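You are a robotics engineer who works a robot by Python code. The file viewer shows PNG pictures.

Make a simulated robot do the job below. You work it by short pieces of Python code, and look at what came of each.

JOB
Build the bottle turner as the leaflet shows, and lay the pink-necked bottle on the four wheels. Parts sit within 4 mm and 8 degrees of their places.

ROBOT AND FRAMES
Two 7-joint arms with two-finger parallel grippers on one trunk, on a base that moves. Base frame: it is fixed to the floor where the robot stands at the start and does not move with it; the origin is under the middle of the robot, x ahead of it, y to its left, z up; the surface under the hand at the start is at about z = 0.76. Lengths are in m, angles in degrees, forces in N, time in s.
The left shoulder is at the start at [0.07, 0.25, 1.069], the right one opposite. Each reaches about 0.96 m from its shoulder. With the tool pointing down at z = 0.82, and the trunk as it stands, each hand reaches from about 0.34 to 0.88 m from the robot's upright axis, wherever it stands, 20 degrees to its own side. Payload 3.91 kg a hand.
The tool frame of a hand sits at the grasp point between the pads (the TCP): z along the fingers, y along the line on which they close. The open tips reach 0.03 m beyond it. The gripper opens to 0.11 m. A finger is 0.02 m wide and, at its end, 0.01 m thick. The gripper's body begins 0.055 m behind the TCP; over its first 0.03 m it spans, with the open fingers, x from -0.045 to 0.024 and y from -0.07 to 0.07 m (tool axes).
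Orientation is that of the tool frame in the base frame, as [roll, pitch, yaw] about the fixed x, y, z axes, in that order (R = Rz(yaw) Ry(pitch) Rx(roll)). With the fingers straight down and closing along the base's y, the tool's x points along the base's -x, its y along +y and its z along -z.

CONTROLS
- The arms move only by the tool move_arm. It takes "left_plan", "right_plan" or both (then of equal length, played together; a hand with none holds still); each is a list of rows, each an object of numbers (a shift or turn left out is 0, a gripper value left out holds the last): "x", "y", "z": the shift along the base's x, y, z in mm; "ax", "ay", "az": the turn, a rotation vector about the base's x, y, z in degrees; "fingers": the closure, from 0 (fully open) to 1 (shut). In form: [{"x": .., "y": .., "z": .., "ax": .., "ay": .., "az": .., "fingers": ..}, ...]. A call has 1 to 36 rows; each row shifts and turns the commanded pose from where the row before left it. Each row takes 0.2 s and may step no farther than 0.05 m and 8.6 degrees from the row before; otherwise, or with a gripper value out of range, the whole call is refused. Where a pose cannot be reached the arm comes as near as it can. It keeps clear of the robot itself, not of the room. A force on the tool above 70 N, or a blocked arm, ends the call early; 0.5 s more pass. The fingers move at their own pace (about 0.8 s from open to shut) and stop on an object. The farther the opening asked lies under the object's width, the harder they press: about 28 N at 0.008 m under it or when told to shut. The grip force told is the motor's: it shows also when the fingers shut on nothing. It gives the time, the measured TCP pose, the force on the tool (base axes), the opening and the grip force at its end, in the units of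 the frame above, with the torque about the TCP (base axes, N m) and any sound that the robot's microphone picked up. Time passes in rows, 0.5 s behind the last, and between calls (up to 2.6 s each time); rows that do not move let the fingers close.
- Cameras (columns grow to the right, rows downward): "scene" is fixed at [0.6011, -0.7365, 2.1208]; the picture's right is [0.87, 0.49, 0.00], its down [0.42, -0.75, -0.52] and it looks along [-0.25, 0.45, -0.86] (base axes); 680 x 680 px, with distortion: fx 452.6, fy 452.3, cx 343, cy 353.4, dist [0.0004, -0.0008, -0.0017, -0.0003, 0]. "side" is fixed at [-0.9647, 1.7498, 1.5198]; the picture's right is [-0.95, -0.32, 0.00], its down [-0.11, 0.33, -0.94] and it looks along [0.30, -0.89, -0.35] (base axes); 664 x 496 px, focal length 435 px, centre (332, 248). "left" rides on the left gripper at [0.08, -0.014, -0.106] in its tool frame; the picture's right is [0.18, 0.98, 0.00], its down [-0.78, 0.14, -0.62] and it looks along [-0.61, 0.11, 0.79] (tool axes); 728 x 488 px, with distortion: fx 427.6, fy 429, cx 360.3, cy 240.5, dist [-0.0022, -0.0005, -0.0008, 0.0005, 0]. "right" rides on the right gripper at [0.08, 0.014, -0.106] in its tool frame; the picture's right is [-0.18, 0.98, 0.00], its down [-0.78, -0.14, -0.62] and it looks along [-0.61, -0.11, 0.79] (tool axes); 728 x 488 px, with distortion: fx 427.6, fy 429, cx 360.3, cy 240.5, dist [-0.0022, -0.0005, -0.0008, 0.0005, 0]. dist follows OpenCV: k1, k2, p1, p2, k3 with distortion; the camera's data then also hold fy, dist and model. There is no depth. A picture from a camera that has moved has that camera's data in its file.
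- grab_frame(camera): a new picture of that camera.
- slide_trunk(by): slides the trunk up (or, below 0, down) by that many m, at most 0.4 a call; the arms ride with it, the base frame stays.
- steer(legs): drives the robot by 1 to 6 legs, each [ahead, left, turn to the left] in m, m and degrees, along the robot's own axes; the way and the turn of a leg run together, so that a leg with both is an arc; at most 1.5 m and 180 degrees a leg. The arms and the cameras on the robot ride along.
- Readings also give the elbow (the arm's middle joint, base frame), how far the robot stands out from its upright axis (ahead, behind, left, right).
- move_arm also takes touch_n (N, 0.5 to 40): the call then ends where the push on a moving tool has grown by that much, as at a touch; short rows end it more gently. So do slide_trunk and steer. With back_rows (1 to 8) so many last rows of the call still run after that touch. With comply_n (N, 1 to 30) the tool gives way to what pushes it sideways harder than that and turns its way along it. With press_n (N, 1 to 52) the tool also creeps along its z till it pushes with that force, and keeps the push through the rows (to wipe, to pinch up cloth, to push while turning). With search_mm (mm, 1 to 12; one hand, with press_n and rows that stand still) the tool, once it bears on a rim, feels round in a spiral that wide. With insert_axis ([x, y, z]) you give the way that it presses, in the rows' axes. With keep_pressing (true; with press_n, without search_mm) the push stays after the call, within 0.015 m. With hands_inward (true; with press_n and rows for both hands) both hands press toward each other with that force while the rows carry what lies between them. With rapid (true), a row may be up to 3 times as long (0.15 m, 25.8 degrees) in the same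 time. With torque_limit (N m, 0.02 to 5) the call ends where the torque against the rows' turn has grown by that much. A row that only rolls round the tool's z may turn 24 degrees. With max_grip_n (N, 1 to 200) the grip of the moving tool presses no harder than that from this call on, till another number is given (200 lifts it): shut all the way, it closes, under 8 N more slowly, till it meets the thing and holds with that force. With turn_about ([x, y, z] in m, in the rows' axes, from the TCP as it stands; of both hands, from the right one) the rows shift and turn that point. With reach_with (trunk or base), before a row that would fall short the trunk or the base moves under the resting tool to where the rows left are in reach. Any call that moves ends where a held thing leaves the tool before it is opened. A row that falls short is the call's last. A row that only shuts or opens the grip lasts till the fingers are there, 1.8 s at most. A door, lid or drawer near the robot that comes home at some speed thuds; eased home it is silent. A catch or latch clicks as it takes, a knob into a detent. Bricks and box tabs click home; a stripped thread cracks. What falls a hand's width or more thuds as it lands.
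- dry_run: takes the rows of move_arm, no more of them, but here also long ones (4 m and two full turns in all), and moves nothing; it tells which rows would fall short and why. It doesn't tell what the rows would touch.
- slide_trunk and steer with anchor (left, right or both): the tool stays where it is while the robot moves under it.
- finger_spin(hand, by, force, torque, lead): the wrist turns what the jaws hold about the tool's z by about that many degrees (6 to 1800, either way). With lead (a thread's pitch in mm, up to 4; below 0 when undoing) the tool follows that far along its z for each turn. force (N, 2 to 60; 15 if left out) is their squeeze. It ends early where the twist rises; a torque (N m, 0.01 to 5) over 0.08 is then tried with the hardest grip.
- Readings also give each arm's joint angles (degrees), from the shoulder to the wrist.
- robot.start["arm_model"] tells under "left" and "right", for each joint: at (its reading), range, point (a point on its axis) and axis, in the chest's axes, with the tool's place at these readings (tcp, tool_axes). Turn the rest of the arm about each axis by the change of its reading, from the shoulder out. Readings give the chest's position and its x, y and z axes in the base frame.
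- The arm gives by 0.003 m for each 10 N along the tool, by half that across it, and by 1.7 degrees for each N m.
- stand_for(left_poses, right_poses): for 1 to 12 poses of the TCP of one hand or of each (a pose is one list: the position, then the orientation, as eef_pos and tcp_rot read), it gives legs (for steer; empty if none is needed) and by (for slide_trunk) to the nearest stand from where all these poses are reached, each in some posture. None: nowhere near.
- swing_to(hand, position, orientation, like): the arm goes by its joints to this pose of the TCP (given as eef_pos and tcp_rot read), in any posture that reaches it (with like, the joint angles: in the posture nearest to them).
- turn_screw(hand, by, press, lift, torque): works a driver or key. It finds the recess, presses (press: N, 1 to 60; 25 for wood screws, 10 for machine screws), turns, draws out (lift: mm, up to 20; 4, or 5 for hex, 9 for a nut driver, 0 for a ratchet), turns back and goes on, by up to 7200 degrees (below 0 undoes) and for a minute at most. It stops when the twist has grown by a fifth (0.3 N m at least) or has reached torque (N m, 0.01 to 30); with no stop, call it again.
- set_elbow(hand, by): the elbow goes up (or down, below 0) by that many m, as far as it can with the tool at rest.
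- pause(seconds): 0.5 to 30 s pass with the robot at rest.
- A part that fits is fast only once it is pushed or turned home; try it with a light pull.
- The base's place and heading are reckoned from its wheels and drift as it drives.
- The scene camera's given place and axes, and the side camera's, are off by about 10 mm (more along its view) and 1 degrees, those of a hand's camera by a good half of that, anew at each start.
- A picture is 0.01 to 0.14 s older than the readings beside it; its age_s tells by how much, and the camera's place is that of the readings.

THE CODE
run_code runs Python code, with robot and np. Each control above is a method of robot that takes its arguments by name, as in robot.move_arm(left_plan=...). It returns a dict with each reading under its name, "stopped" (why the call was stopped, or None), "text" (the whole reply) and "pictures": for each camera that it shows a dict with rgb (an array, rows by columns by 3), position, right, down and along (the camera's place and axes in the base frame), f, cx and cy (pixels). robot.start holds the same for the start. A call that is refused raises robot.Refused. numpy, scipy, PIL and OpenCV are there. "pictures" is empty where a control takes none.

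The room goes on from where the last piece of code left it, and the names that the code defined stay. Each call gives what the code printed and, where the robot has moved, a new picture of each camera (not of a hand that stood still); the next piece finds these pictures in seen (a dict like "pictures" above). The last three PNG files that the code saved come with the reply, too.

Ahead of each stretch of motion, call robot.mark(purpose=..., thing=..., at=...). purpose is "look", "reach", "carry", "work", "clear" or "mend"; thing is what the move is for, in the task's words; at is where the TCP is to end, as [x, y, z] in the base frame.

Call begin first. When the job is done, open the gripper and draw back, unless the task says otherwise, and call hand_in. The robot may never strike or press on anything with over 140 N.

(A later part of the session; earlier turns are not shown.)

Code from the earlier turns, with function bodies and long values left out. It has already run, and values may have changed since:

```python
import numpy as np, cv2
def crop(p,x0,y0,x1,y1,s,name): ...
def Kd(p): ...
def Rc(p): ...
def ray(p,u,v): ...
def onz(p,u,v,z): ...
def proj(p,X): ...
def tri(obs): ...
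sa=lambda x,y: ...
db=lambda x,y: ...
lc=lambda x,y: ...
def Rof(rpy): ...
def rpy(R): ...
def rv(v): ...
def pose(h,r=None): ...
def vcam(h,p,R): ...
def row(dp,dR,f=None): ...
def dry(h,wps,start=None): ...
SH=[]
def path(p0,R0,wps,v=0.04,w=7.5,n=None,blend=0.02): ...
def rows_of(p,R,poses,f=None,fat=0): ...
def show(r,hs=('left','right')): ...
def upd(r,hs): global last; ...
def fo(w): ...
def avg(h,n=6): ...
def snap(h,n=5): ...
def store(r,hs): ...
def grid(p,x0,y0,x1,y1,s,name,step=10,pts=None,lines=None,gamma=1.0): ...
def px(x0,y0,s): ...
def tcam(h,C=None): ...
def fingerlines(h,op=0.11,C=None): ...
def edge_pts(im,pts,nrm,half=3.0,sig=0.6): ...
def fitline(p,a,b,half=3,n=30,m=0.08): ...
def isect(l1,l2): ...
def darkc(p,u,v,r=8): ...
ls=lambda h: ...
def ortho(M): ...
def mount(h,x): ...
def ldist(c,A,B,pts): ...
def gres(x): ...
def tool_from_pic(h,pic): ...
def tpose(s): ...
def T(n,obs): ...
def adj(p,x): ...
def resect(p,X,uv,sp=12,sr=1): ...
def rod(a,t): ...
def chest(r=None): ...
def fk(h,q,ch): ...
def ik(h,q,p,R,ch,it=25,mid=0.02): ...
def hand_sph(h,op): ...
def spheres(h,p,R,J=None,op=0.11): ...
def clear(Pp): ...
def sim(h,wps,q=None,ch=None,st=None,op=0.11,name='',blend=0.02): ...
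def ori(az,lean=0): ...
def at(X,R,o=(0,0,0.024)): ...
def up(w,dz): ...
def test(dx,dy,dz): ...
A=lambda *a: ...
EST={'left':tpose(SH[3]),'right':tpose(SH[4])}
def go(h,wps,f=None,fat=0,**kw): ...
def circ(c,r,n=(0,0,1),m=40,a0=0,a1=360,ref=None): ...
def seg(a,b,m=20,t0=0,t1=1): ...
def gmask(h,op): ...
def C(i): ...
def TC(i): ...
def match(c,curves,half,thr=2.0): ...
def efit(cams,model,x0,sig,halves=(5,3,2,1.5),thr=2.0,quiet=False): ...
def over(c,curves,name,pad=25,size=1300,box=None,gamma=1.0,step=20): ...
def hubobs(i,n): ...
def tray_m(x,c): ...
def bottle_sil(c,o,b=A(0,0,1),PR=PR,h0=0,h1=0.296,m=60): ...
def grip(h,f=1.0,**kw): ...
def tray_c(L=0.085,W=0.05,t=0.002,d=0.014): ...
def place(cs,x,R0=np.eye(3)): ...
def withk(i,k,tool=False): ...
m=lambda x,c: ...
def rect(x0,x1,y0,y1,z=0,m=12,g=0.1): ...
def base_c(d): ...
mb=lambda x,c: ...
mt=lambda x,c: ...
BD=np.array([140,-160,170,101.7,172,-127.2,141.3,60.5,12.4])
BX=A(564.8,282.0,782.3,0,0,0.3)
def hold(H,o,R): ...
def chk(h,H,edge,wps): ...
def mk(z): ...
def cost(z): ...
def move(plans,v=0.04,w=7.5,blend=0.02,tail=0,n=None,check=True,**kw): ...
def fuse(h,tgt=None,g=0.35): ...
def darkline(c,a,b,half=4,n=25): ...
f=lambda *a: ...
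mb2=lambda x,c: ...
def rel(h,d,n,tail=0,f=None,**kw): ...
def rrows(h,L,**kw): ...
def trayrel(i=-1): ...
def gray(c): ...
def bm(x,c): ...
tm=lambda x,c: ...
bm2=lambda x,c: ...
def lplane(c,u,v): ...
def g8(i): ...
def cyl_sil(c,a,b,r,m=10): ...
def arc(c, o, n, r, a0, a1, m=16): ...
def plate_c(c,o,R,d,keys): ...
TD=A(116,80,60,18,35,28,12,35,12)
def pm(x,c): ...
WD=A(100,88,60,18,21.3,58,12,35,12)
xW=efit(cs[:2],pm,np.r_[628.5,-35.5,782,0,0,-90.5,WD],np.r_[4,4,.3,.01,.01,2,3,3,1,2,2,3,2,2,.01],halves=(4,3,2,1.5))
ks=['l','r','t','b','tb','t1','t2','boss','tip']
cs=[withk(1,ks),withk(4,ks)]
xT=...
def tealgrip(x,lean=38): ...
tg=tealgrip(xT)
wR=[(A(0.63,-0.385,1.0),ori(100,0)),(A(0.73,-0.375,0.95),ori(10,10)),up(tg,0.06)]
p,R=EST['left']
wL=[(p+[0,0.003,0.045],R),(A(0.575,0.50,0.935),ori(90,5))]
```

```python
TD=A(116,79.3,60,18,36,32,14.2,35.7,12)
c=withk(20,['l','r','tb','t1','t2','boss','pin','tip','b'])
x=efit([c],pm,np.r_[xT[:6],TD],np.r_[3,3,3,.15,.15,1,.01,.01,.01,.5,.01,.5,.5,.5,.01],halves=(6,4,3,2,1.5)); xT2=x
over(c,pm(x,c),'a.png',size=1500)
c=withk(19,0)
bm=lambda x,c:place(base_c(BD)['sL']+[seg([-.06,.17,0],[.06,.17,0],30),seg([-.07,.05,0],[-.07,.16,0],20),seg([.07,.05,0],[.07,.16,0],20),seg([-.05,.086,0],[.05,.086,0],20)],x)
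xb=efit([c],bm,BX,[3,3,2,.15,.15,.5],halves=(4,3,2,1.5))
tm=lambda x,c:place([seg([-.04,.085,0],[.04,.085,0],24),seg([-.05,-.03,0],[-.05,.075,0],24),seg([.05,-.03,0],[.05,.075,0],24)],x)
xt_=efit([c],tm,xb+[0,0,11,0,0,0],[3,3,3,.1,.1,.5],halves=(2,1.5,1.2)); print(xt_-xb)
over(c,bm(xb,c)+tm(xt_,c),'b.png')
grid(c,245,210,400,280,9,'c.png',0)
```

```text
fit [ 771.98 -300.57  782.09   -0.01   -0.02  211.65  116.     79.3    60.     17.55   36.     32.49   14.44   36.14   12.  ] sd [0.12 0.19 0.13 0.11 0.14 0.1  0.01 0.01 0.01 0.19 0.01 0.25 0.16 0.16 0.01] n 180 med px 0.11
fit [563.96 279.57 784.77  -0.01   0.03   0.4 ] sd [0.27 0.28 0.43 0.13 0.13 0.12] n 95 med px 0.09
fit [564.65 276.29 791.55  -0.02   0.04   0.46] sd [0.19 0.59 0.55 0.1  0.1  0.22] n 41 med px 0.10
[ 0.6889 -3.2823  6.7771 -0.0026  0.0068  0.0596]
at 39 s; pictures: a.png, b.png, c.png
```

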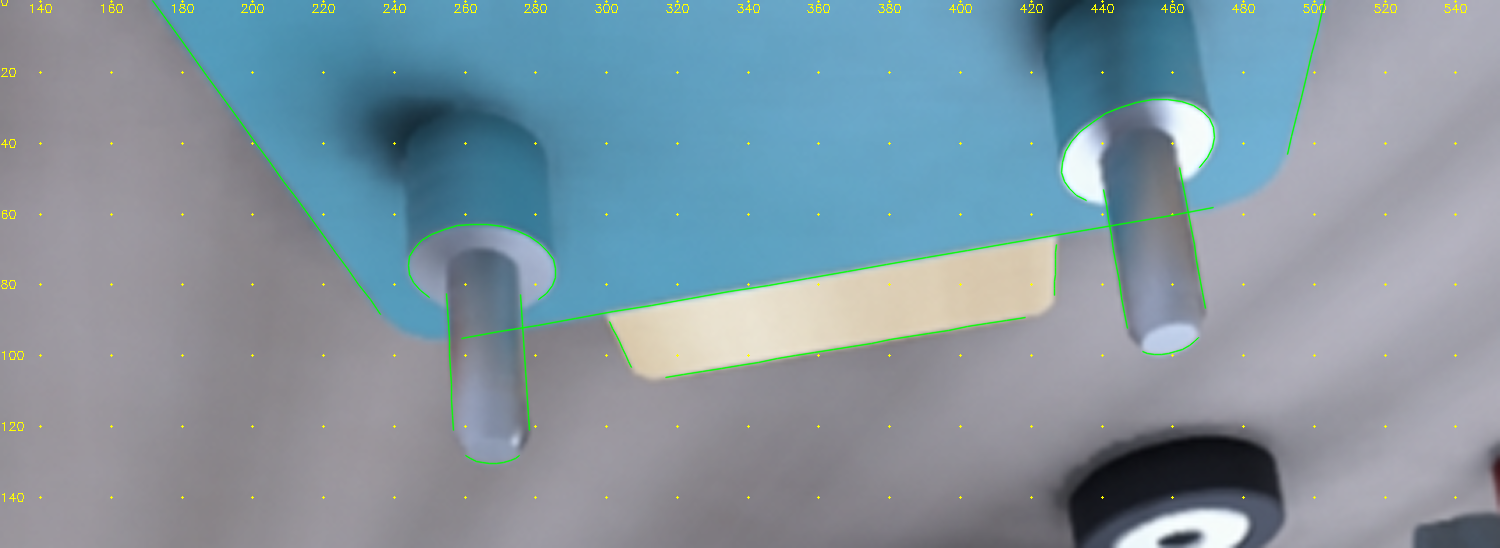

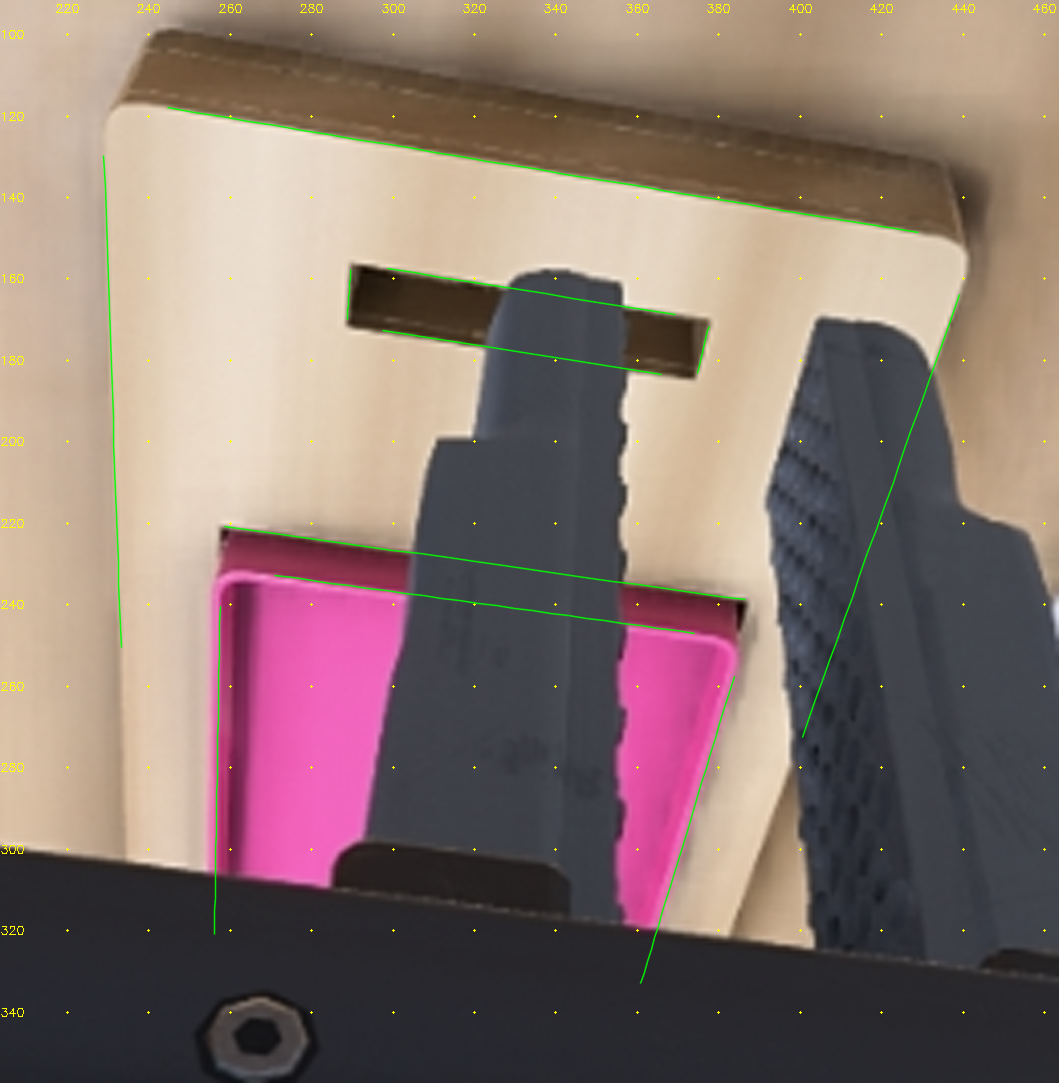

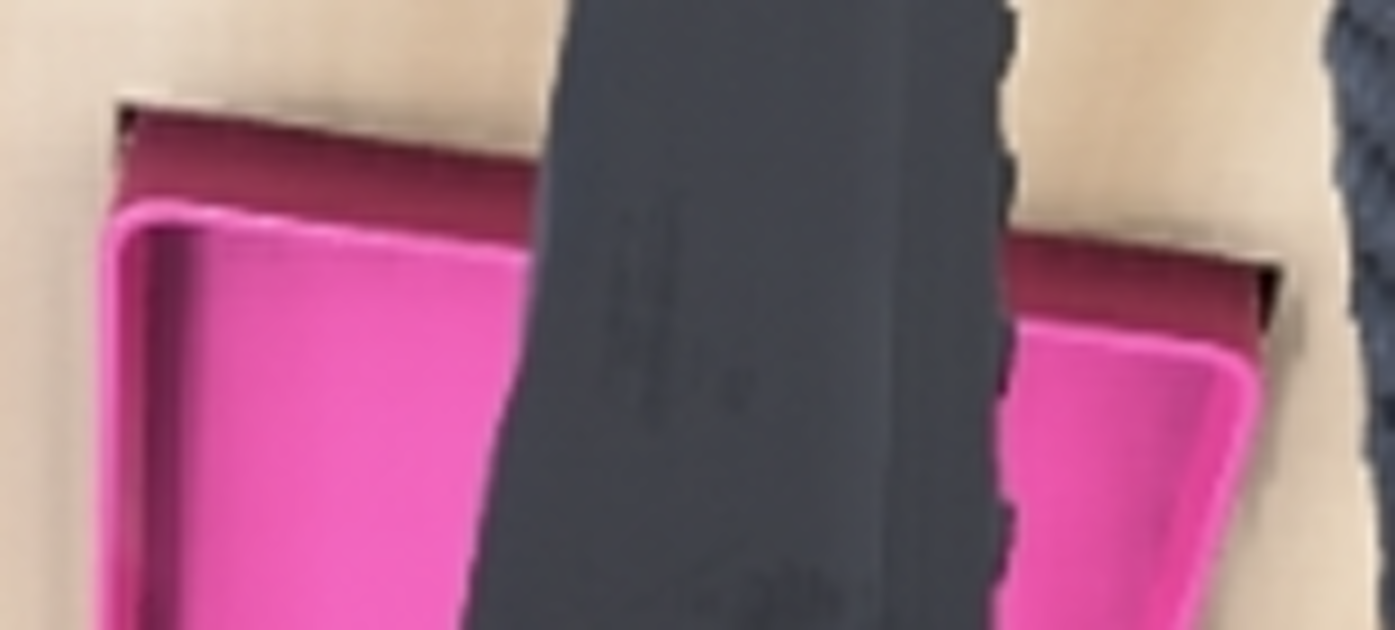

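```python
TD=A(116,79.3,60,17.8,36,32.3,14.3,36,12)
tg=tealgrip(xT2); tg=up(tg,0.0004)
go('right',[tg],f=fo(0.102),v=0.018)
c=withk(-1,['l','r','tb','t1','t2','boss','pin','tip','b','t'])
x=efit([c],pm,np.r_[xT2[:6],TD],np.r_[3,3,3,.2,.2,1,[.01]*9],halves=(6,4,3,2,1.5)); xT3=x
over(c,pm(x,c),'a.png',size=1400)
print('needed shift',(tealgrip(x)[0]-EST['right'][0])*1e3)
```

```text
t 40.8 stopped: None base [0.0706, -0.0227, 0.0] chest z 1.0675
  right [0.7941, -0.3384, 0.8141] [-180.0, 38.2, -58.5] F [0.1, -1.3, -0.1] T [-0.01, 0.01, 0.01] op 0.1022 g 0.0 
    q [79.7, 31.9, -83.6, 39.8, -61.3, 99.2, 67.2] elb [0.4836, -0.4692, 1.0071]
  * right joints allow a turn about the tool's z of [110.0, -240.0]
shot 21 right
   right err mm [-1.6 -0.9  0.2] deg [ 0.18  0.07 -0.12]
fit [ 772.74 -300.98  782.63   -0.15    0.12  211.95  116.     79.3    60.     17.8    36.     32.3    14.3    36.     12.  ] sd [0.07 0.1  0.05 0.1  0.09 0.1  0.01 0.01 0.01 0.01 0.01 0.01 0.01 0.01 0.01] n 185 med px 0.13
needed shift [1.4199 0.197  0.1433]
at 41 s; pictures: scene, right, side, a.png
```

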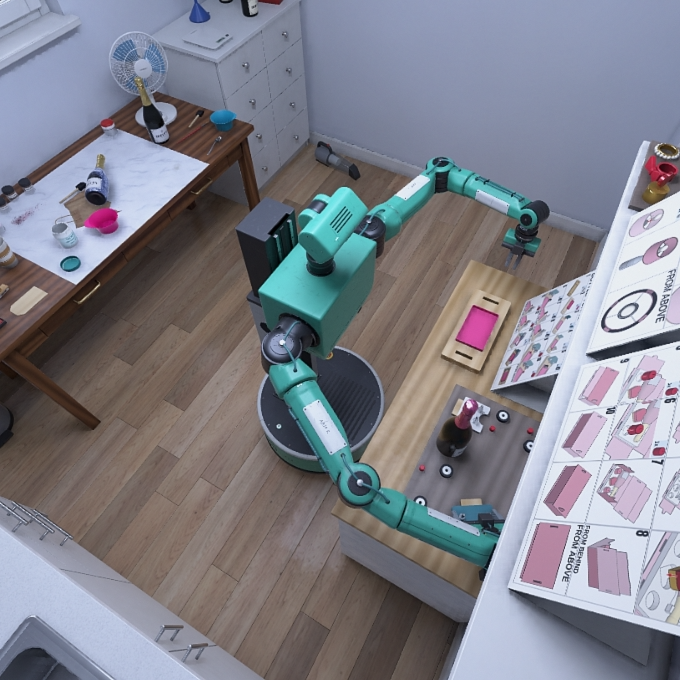

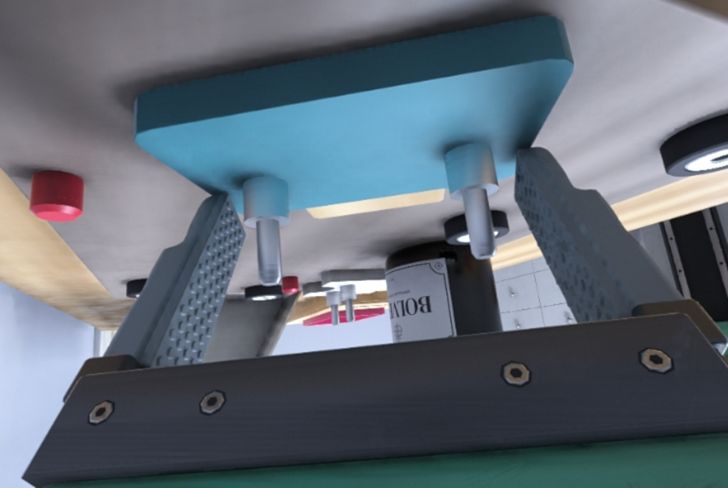

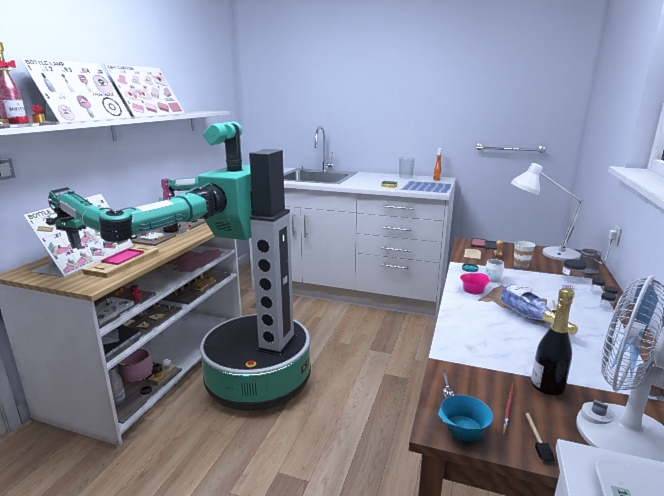

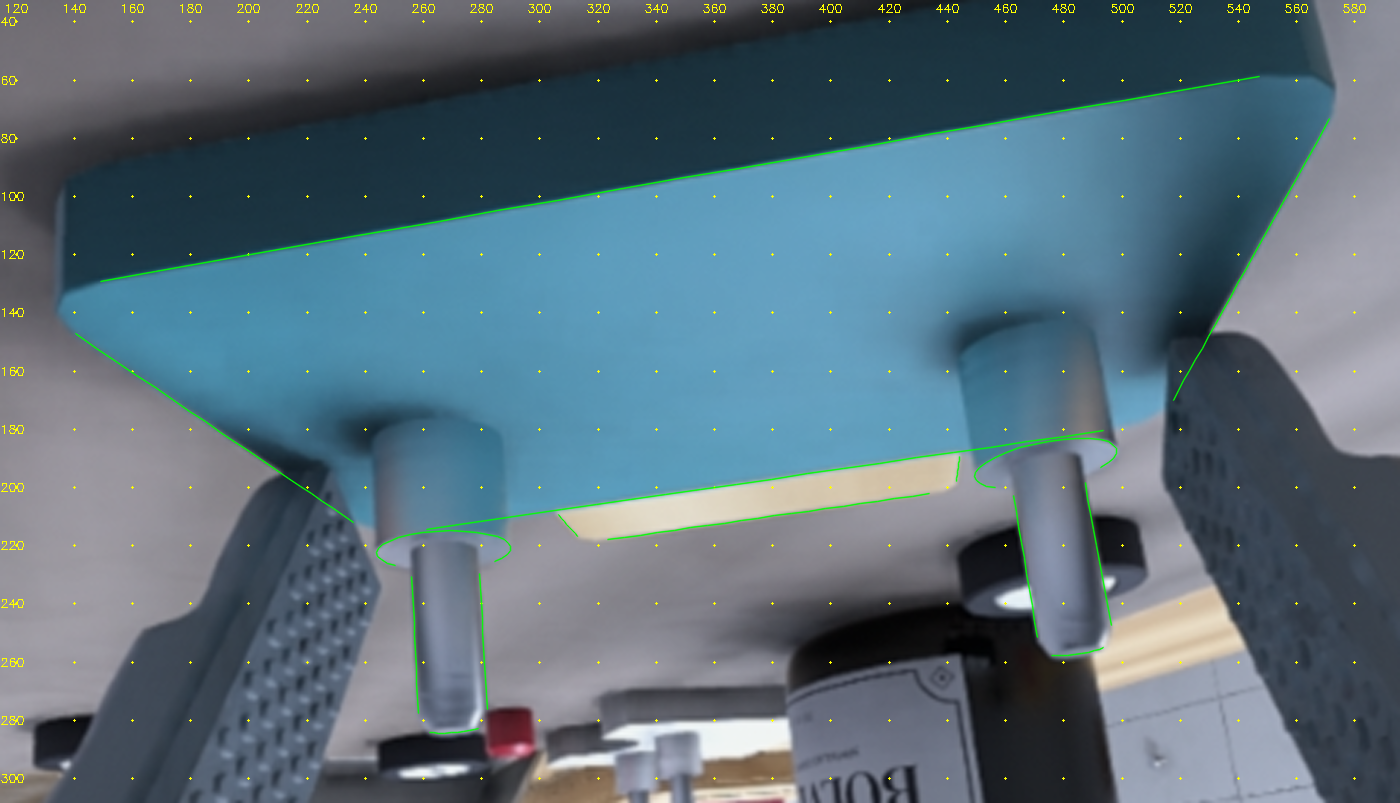

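```python
p,R=EST['right']; tealH=(R.T@(xT3[:3]/1e3-p),R.T@rv(xT3[3:6]))
grip('right')
robot.mark(purpose='carry',thing='teal plate',at=[0.564,0.385,0.826])
p,R=EST['right']; go('right',[(p+[0,0,0.03],R),(p+[-0.02,-0.005,0.075],R)],v=0.025,blend=0.01)
def inhand(i,H,d,keys,sig=(2,2,2,3,3,2),halves=(8,5,3,2,1.5),name='a.png'):
    c=withk(i,keys,True); m=lambda x,c:plate_c(c,H[0]+x[:3]/1e3,rv(x[3:6])@H[1],d,c['k'])
    x=efit([c],m,np.zeros(6),sig,halves=halves)
    if name: over(c,m(x,c),name,size=1200)
    return (H[0]+x[:3]/1e3,rv(x[3:6])@H[1])
TK=['l','r','tb','t1','t2','boss','pin','tip','b','t']
tealH=inhand(-1,(tealH[0]*[1,0,1],tealH[1]),TD,TK); print(tealH)
```

```text
t 41.7 stopped: None base [0.0705, -0.0226, 0.0] chest z 1.0675
  right [0.7945, -0.3387, 0.8142] [179.8, 38.2, -58.5] F [1.3, -0.4, -0.2] T [0.03, -0.03, 0.03] op 0.0867 g 27.6 
    q [79.8, 31.7, -83.7, 39.4, -61.3, 99.5, 67.0] elb [0.4866, -0.4683, 1.0067]
  * left_mean force [-0.25, 0.13, 0.01]
  * right_mean force [-0.05, -0.01, 0.34]
  * right joints allow a turn about the tool's z of [110.0, -240.0]
shot 22 right
   right err mm [-0.7 -0.9  0.2] deg [0.04 0.18 0.01]
t 43.2 stopped: None base [0.0705, -0.0226, 0.0] chest z 1.0716
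  right [0.7753, -0.3438, 0.8884] [179.7, 38.1, -58.7] F [-0.2, -0.1, -0.8] T [-0.03, -0.02, 0.0] op 0.0867 g 28.1 
    q [84.8, 37.8, -83.6, 50.4, -58.6, 101.5, 74.7] elb [0.4672, -0.505, 1.0417]
  * right joints allow a turn about the tool's z of [100.0, -250.0]
shot 23 right
   right err mm [0.4 0.5 0. ] deg [-0.09  0.19 -0.1 ]
fit [-0.16 -0.02  0.37  0.    0.02 -0.15] sd [0.09 0.06 0.11 0.11 0.06 0.07] n 154 med px 0.13
(array([-0.0152, -0.    ,  0.0515]), array([[ 0.0077,  0.7862, -0.6179],
       [ 1.    , -0.0079,  0.0024],
       [-0.003 , -0.6179, -0.7862]]))
at 43 s; pictures: scene, right, side, a.png
```

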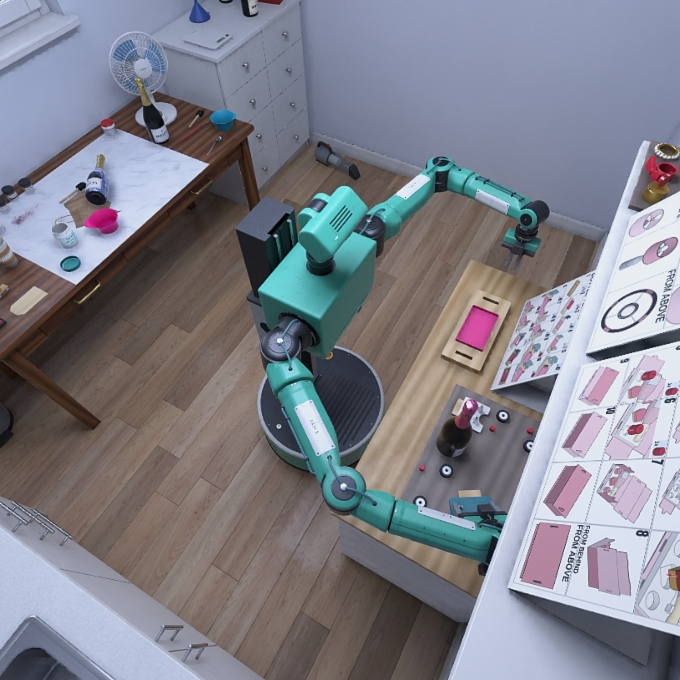

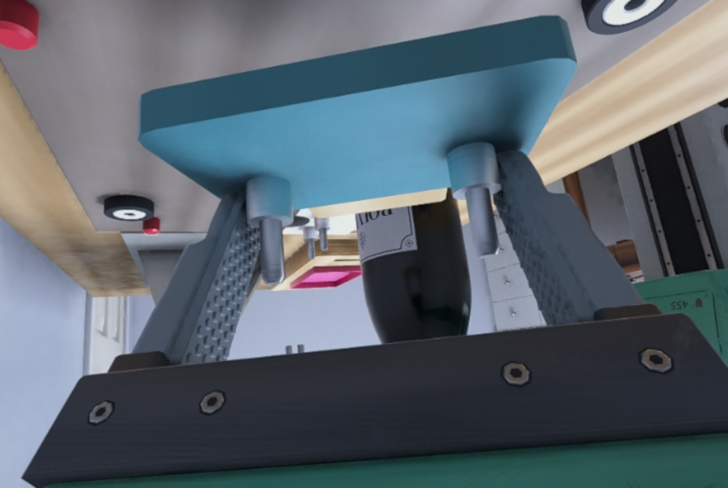

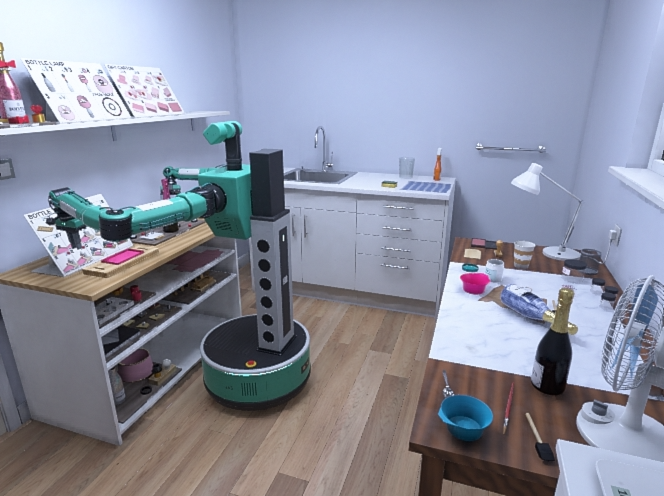

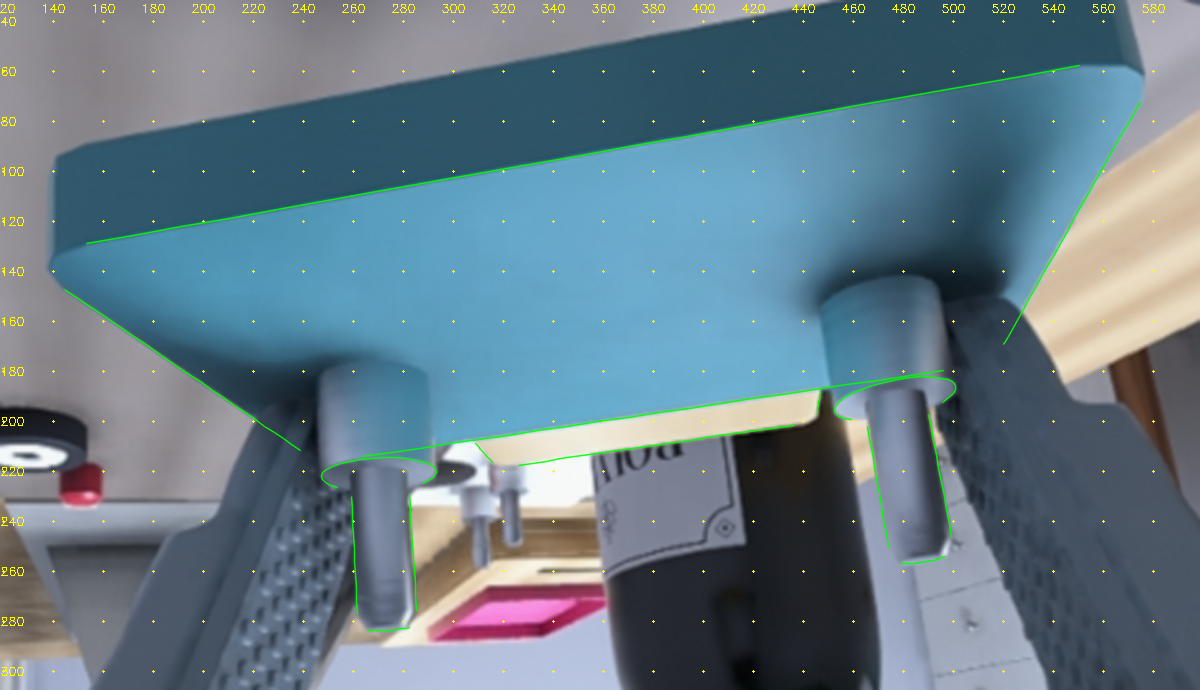

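```python
BX=A(564.2,280.8,783.5,0,0,0.3)
RT=np.array([[1,0,0],[0,0,-1],[0,1,0.]])   # teal upright: n=-y
RW=np.array([[-1,0,0],[0,0,1],[0,1,0.]])   # white upright: n=+y
def seatT(B,dz=0): R=rv([0,0,B[5]]); return (B[:3]/1e3+R@A(0,BD[6]/1e3-0.006,dz),R@RT)
def seatW(B,dz=0): R=rv([0,0,B[5]]); return (B[:3]/1e3+R@A(0,BD[5]/1e3+0.006,dz),R@RW)
hov=hold(tealH,*seatT(BX,0.068)); print(hov[0],rpy(hov[1]))
wps=[(A(0.56,-0.36,0.915),ori(0,10)),(A(0.455,-0.2,0.92),ori(42,-12)),(A(0.47,0.08,0.91),ori(75,-38)),hov]
sim('right',wps,op=0.088); sim('right',wps+[hold(tealH,*seatT(BX))],op=0.088)
pe=np.vstack(rect(-.058,.058,-.018,.079,-0.006,g=0)); chk('right',tealH,pe,wps); print(dry('right',wps+[hold(tealH,*seatT(BX))])['text'],len(path(*EST['right'],wps)))
```

```text
[0.5639 0.385  0.8952] [-179.2657  -51.83     89.5826]
         r q [ 78 -18 -85  67 -96  42  -9] elb [ 0.51 -0.13  1.  ] err 0/0 {'bot': 46, 'leaf': 114, 'tab': 94, 'shelf': 195}
         r q [ 72 -18 -89  64 -97  38 -13] elb [ 0.5  -0.13  0.96] err 0/0 {'bot': 46, 'leaf': 82, 'tab': 31, 'shelf': 195}
part clearance {'bot': 0.07, 'leaf': 0.091, 'tab': 0.048, 'shelf': 0.41}
every row is in reach 32
at 43 s; pictures: scene, side
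```

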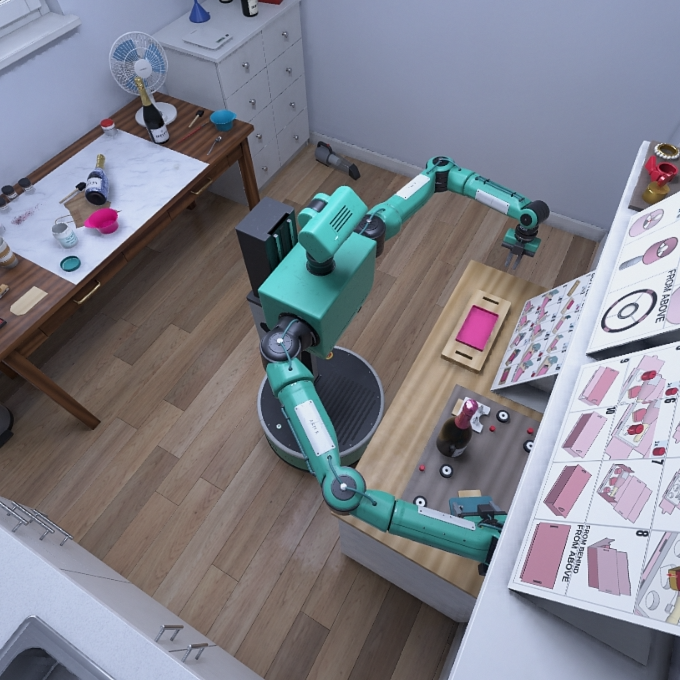

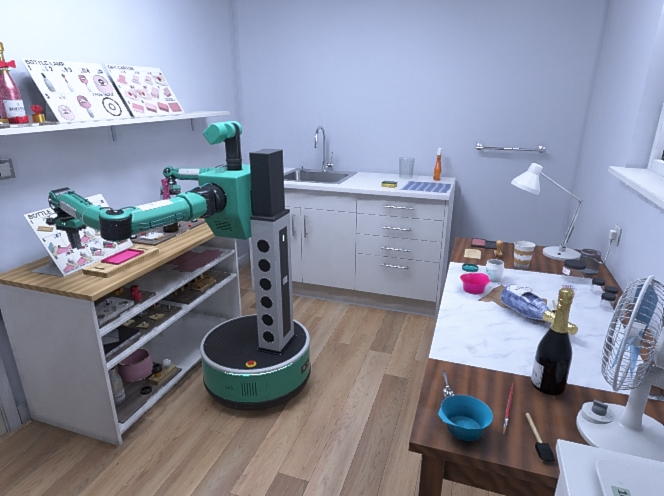

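```python
go('right',wps)
tealH=inhand(-1,tealH,TD,TK,halves=(3,2,1.5),name=None); iR=len(SH)-1
snap('left')
```

```text
t 50.5 stopped: None base [0.0705, -0.0226, 0.0] chest z 1.069
  right [0.5657, 0.3837, 0.8957] [-179.2, -51.7, 89.6] F [0.2, -0.1, -1.3] T [-0.04, 0.0, -0.01] op 0.0867 g 28.0 
    q [76.0, -18.1, -81.9, 67.6, -99.8, 44.7, -9.0] elb [0.5005, -0.1317, 0.9806]
  * right joints allow a turn about the tool's z of [180.0, -160.0]
shot 24 right
   right err mm [ 0.8 -1.1 -0. ] deg [-0.06  0.01  0.04]
fit [ 0.05 -0.11  0.11  0.17  0.07  0.1 ] sd [0.08 0.07 0.1  0.12 0.05 0.07] n 164 med px 0.16
shot 25 left
at 51 s; pictures: scene, right, side
```

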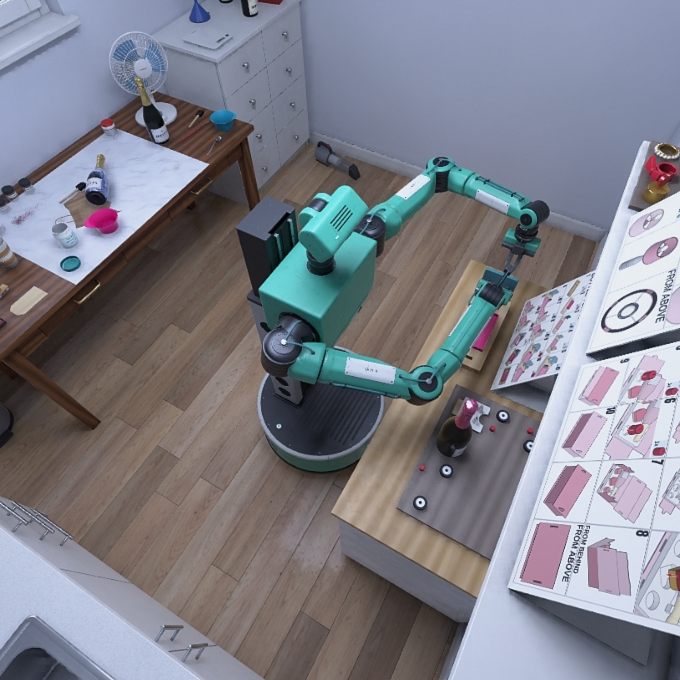

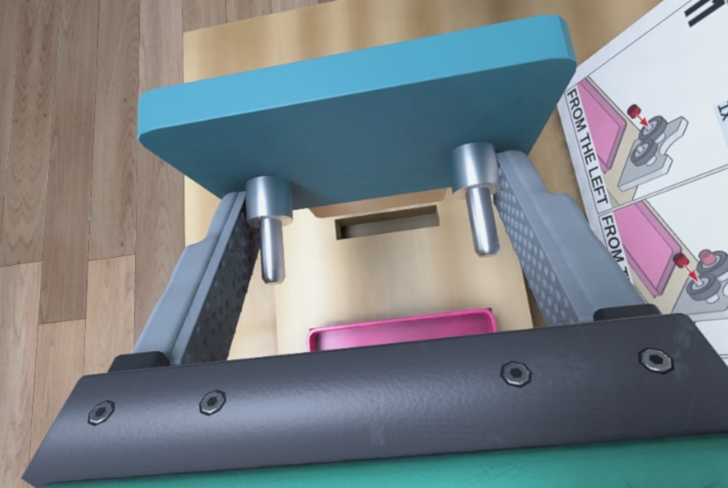

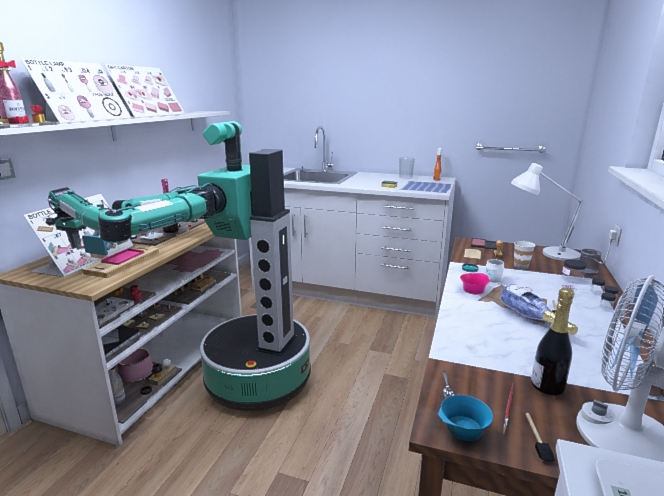

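```python
def slot_c(y): return rect(-BD[7]/2e3,BD[7]/2e3,(y-BD[8]/2)/1e3,(y+BD[8]/2)/1e3)
c=C(24)
bmR=lambda x,c:place(slot_c(BD[6])+[seg([-.07,.082,0],[-.07,.118,0],16),seg([.07,.078,0],[.07,.11,0],16)],x)
B1=efit([c],bmR,BX,[3,3,1,.1,.1,.5],halves=(5,3,2,1.5),thr=1.5)
over(c,bmR(B1,c),'a.png')
SH[25]['fit']=EST['left']; c=C(25); p,R=EST['right']
over(c,plate_c(c,p+R@tealH[0],R@tealH[1],TD,['Bl','Br','Bt','Bb','Btb','Bt1','Bt2'])+bm(xb,c)[:5],'b.png')
```

```text
fit [564.16 282.22 783.23   0.    -0.01   0.51] sd [0.28 0.13 0.33 0.1  0.1  0.13] n 69 med px 0.13
at 51 s; pictures: a.png, b.png
```

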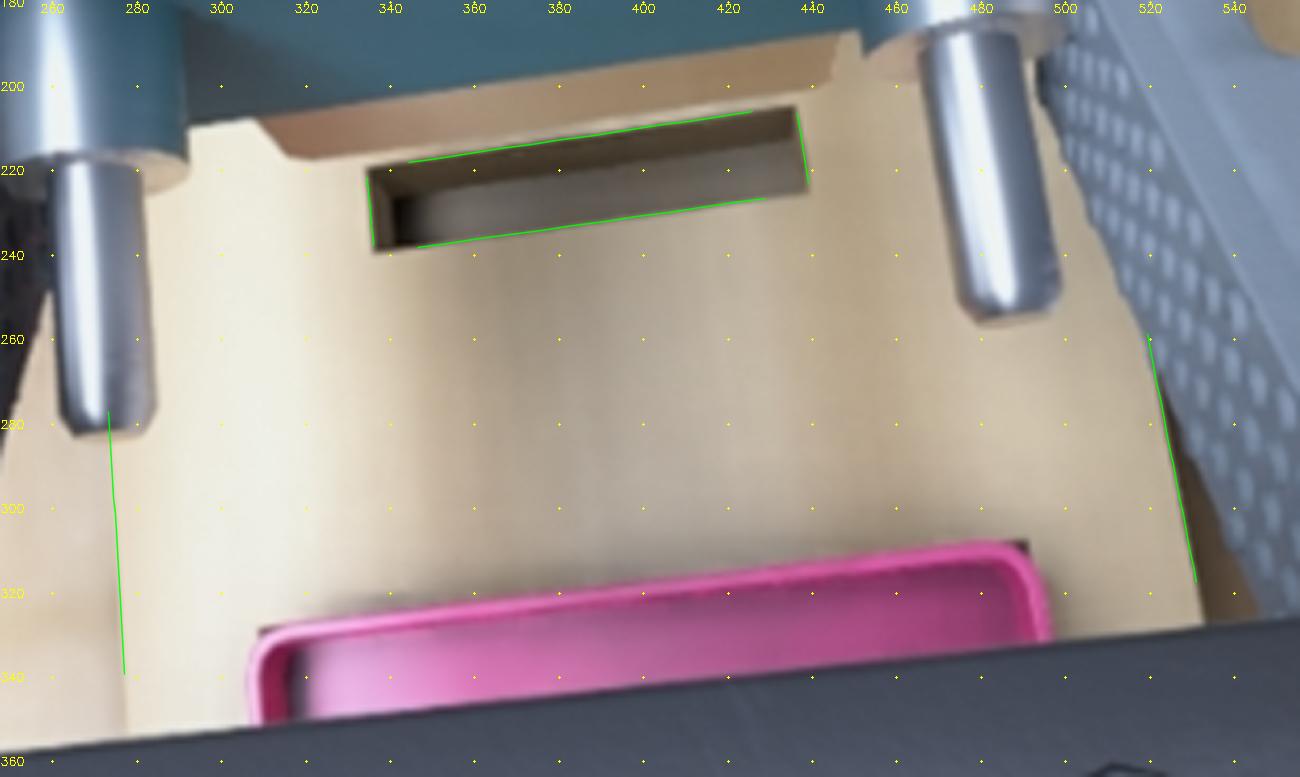

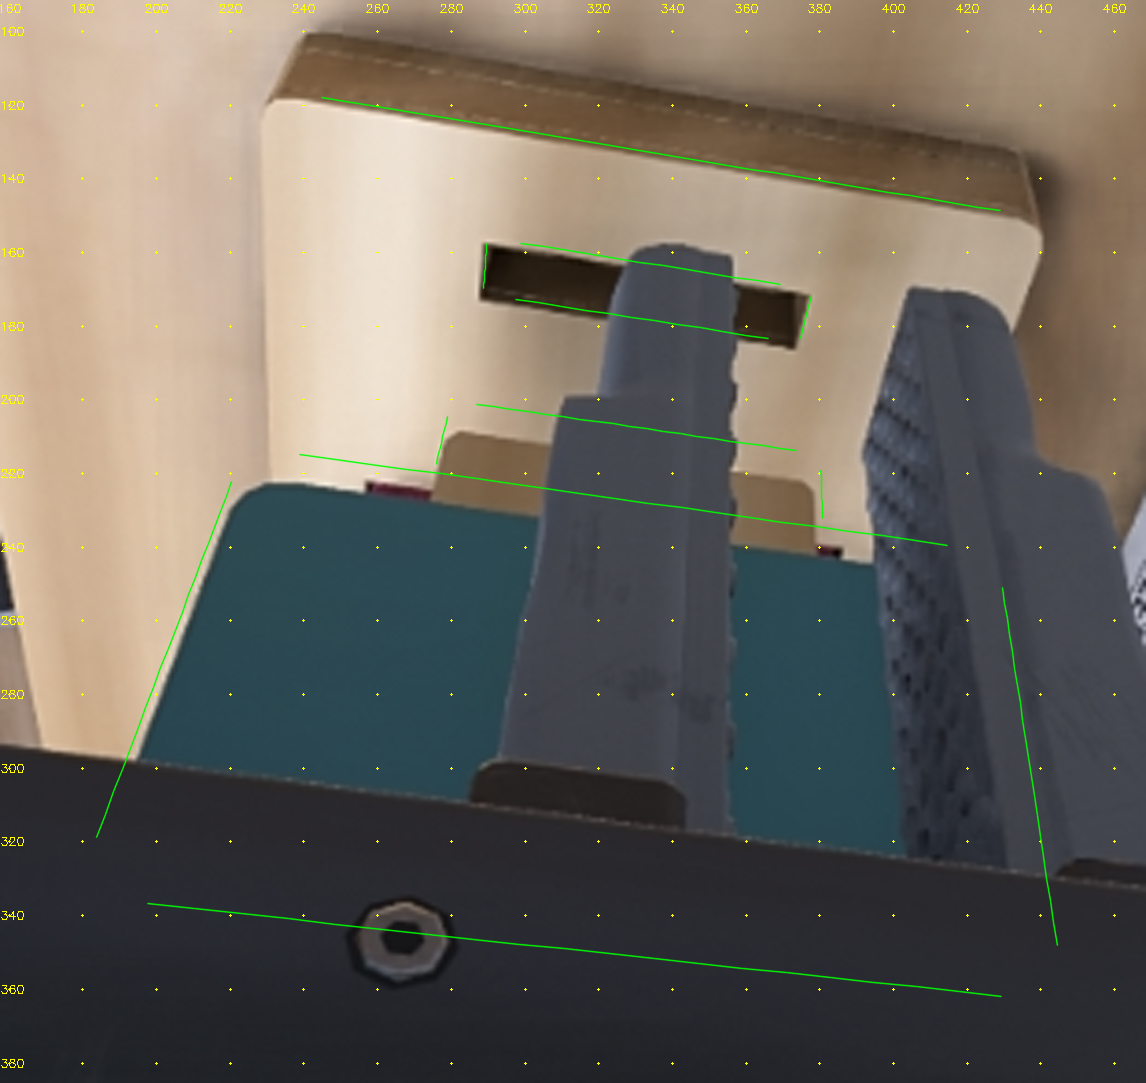

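```python
B1[5]=0.42
go('right',[hold(tealH,*seatT(B1,0.021))],v=0.015); iR=len(SH)-1
c=C(iR)
bmR2=lambda x,c:place([slot_c(BD[6])[0],seg([-.03025,.1355,0],[-.03025,.137,0],4),seg([.03025,.1355,0],[.03025,.137,0],4),seg([-.07,.082,0],[-.07,.118,0],16),seg([.07,.078,0],[.07,.11,0],16)],x)
grid(c,280,170,480,260,7,'a.png',10,lines=[proj(c,k) for k in place(slot_c(BD[6]),B1)])
snap('left'); SH[-1]['fit']=EST['left']; c=withk(-1,['Bl','Bt','Bb','Btb','Bt1','Bt2','t'])
bm3=lambda x,c:place(slot_c(BD[6])[1:]+[seg([-.06,.17,0],[.06,.17,0],30),seg([-.07,.12,0],[-.07,.16,0],20),seg([.07,.14,0],[.07,.16,0],10)],x)
xb2=efit([c],bm3,xb,[3,3,1,.1,.1,.5],halves=(4,3,2,1.5))
pL=lambda x,c:plate_c(c,seatT(xb2,0.021)[0]+x[:3]/1e3,rv(x[3:6])@seatT(xb2)[1],TD,c['k'])
x=efit([c],pL,np.zeros(6),[2,2,1,.3,.3,.3],halves=(4,3,2,1.5))
over(c,pL(x,c)+bm3(xb2,c),'b.png')
```

```text
t 51.9 stopped: None base [0.0706, -0.0227, 0.0] chest z 1.069
  right [0.5645, 0.387, 0.8468] [-179.2, -51.6, 89.6] F [-0.6, -0.1, -0.9] T [-0.04, -0.01, 0.0] op 0.0867 g 28.0 
    q [72.0, -18.4, -84.4, 65.4, -100.9, 41.6, -11.6] elb [0.4956, -0.1261, 0.9547]
  * right joints allow a turn about the tool's z of [150.0, -160.0]
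shot 26 right
   right err mm [ 0.3 -0.1 -1.1] deg [-0.04  0.18  0.03]
shot 27 left
fit [563.41 278.81 785.28  -0.01   0.03   0.36] sd [0.38 0.3  0.52 0.1  0.1  0.15] n 73 med px 0.10
fit [ 0.55  0.21 -0.7   0.13  0.19 -0.1 ] sd [0.11 0.34 0.45 0.19 0.16 0.2 ] n 65 med px 0.11
at 52 s; pictures: scene, right, side, a.png, b.png
```

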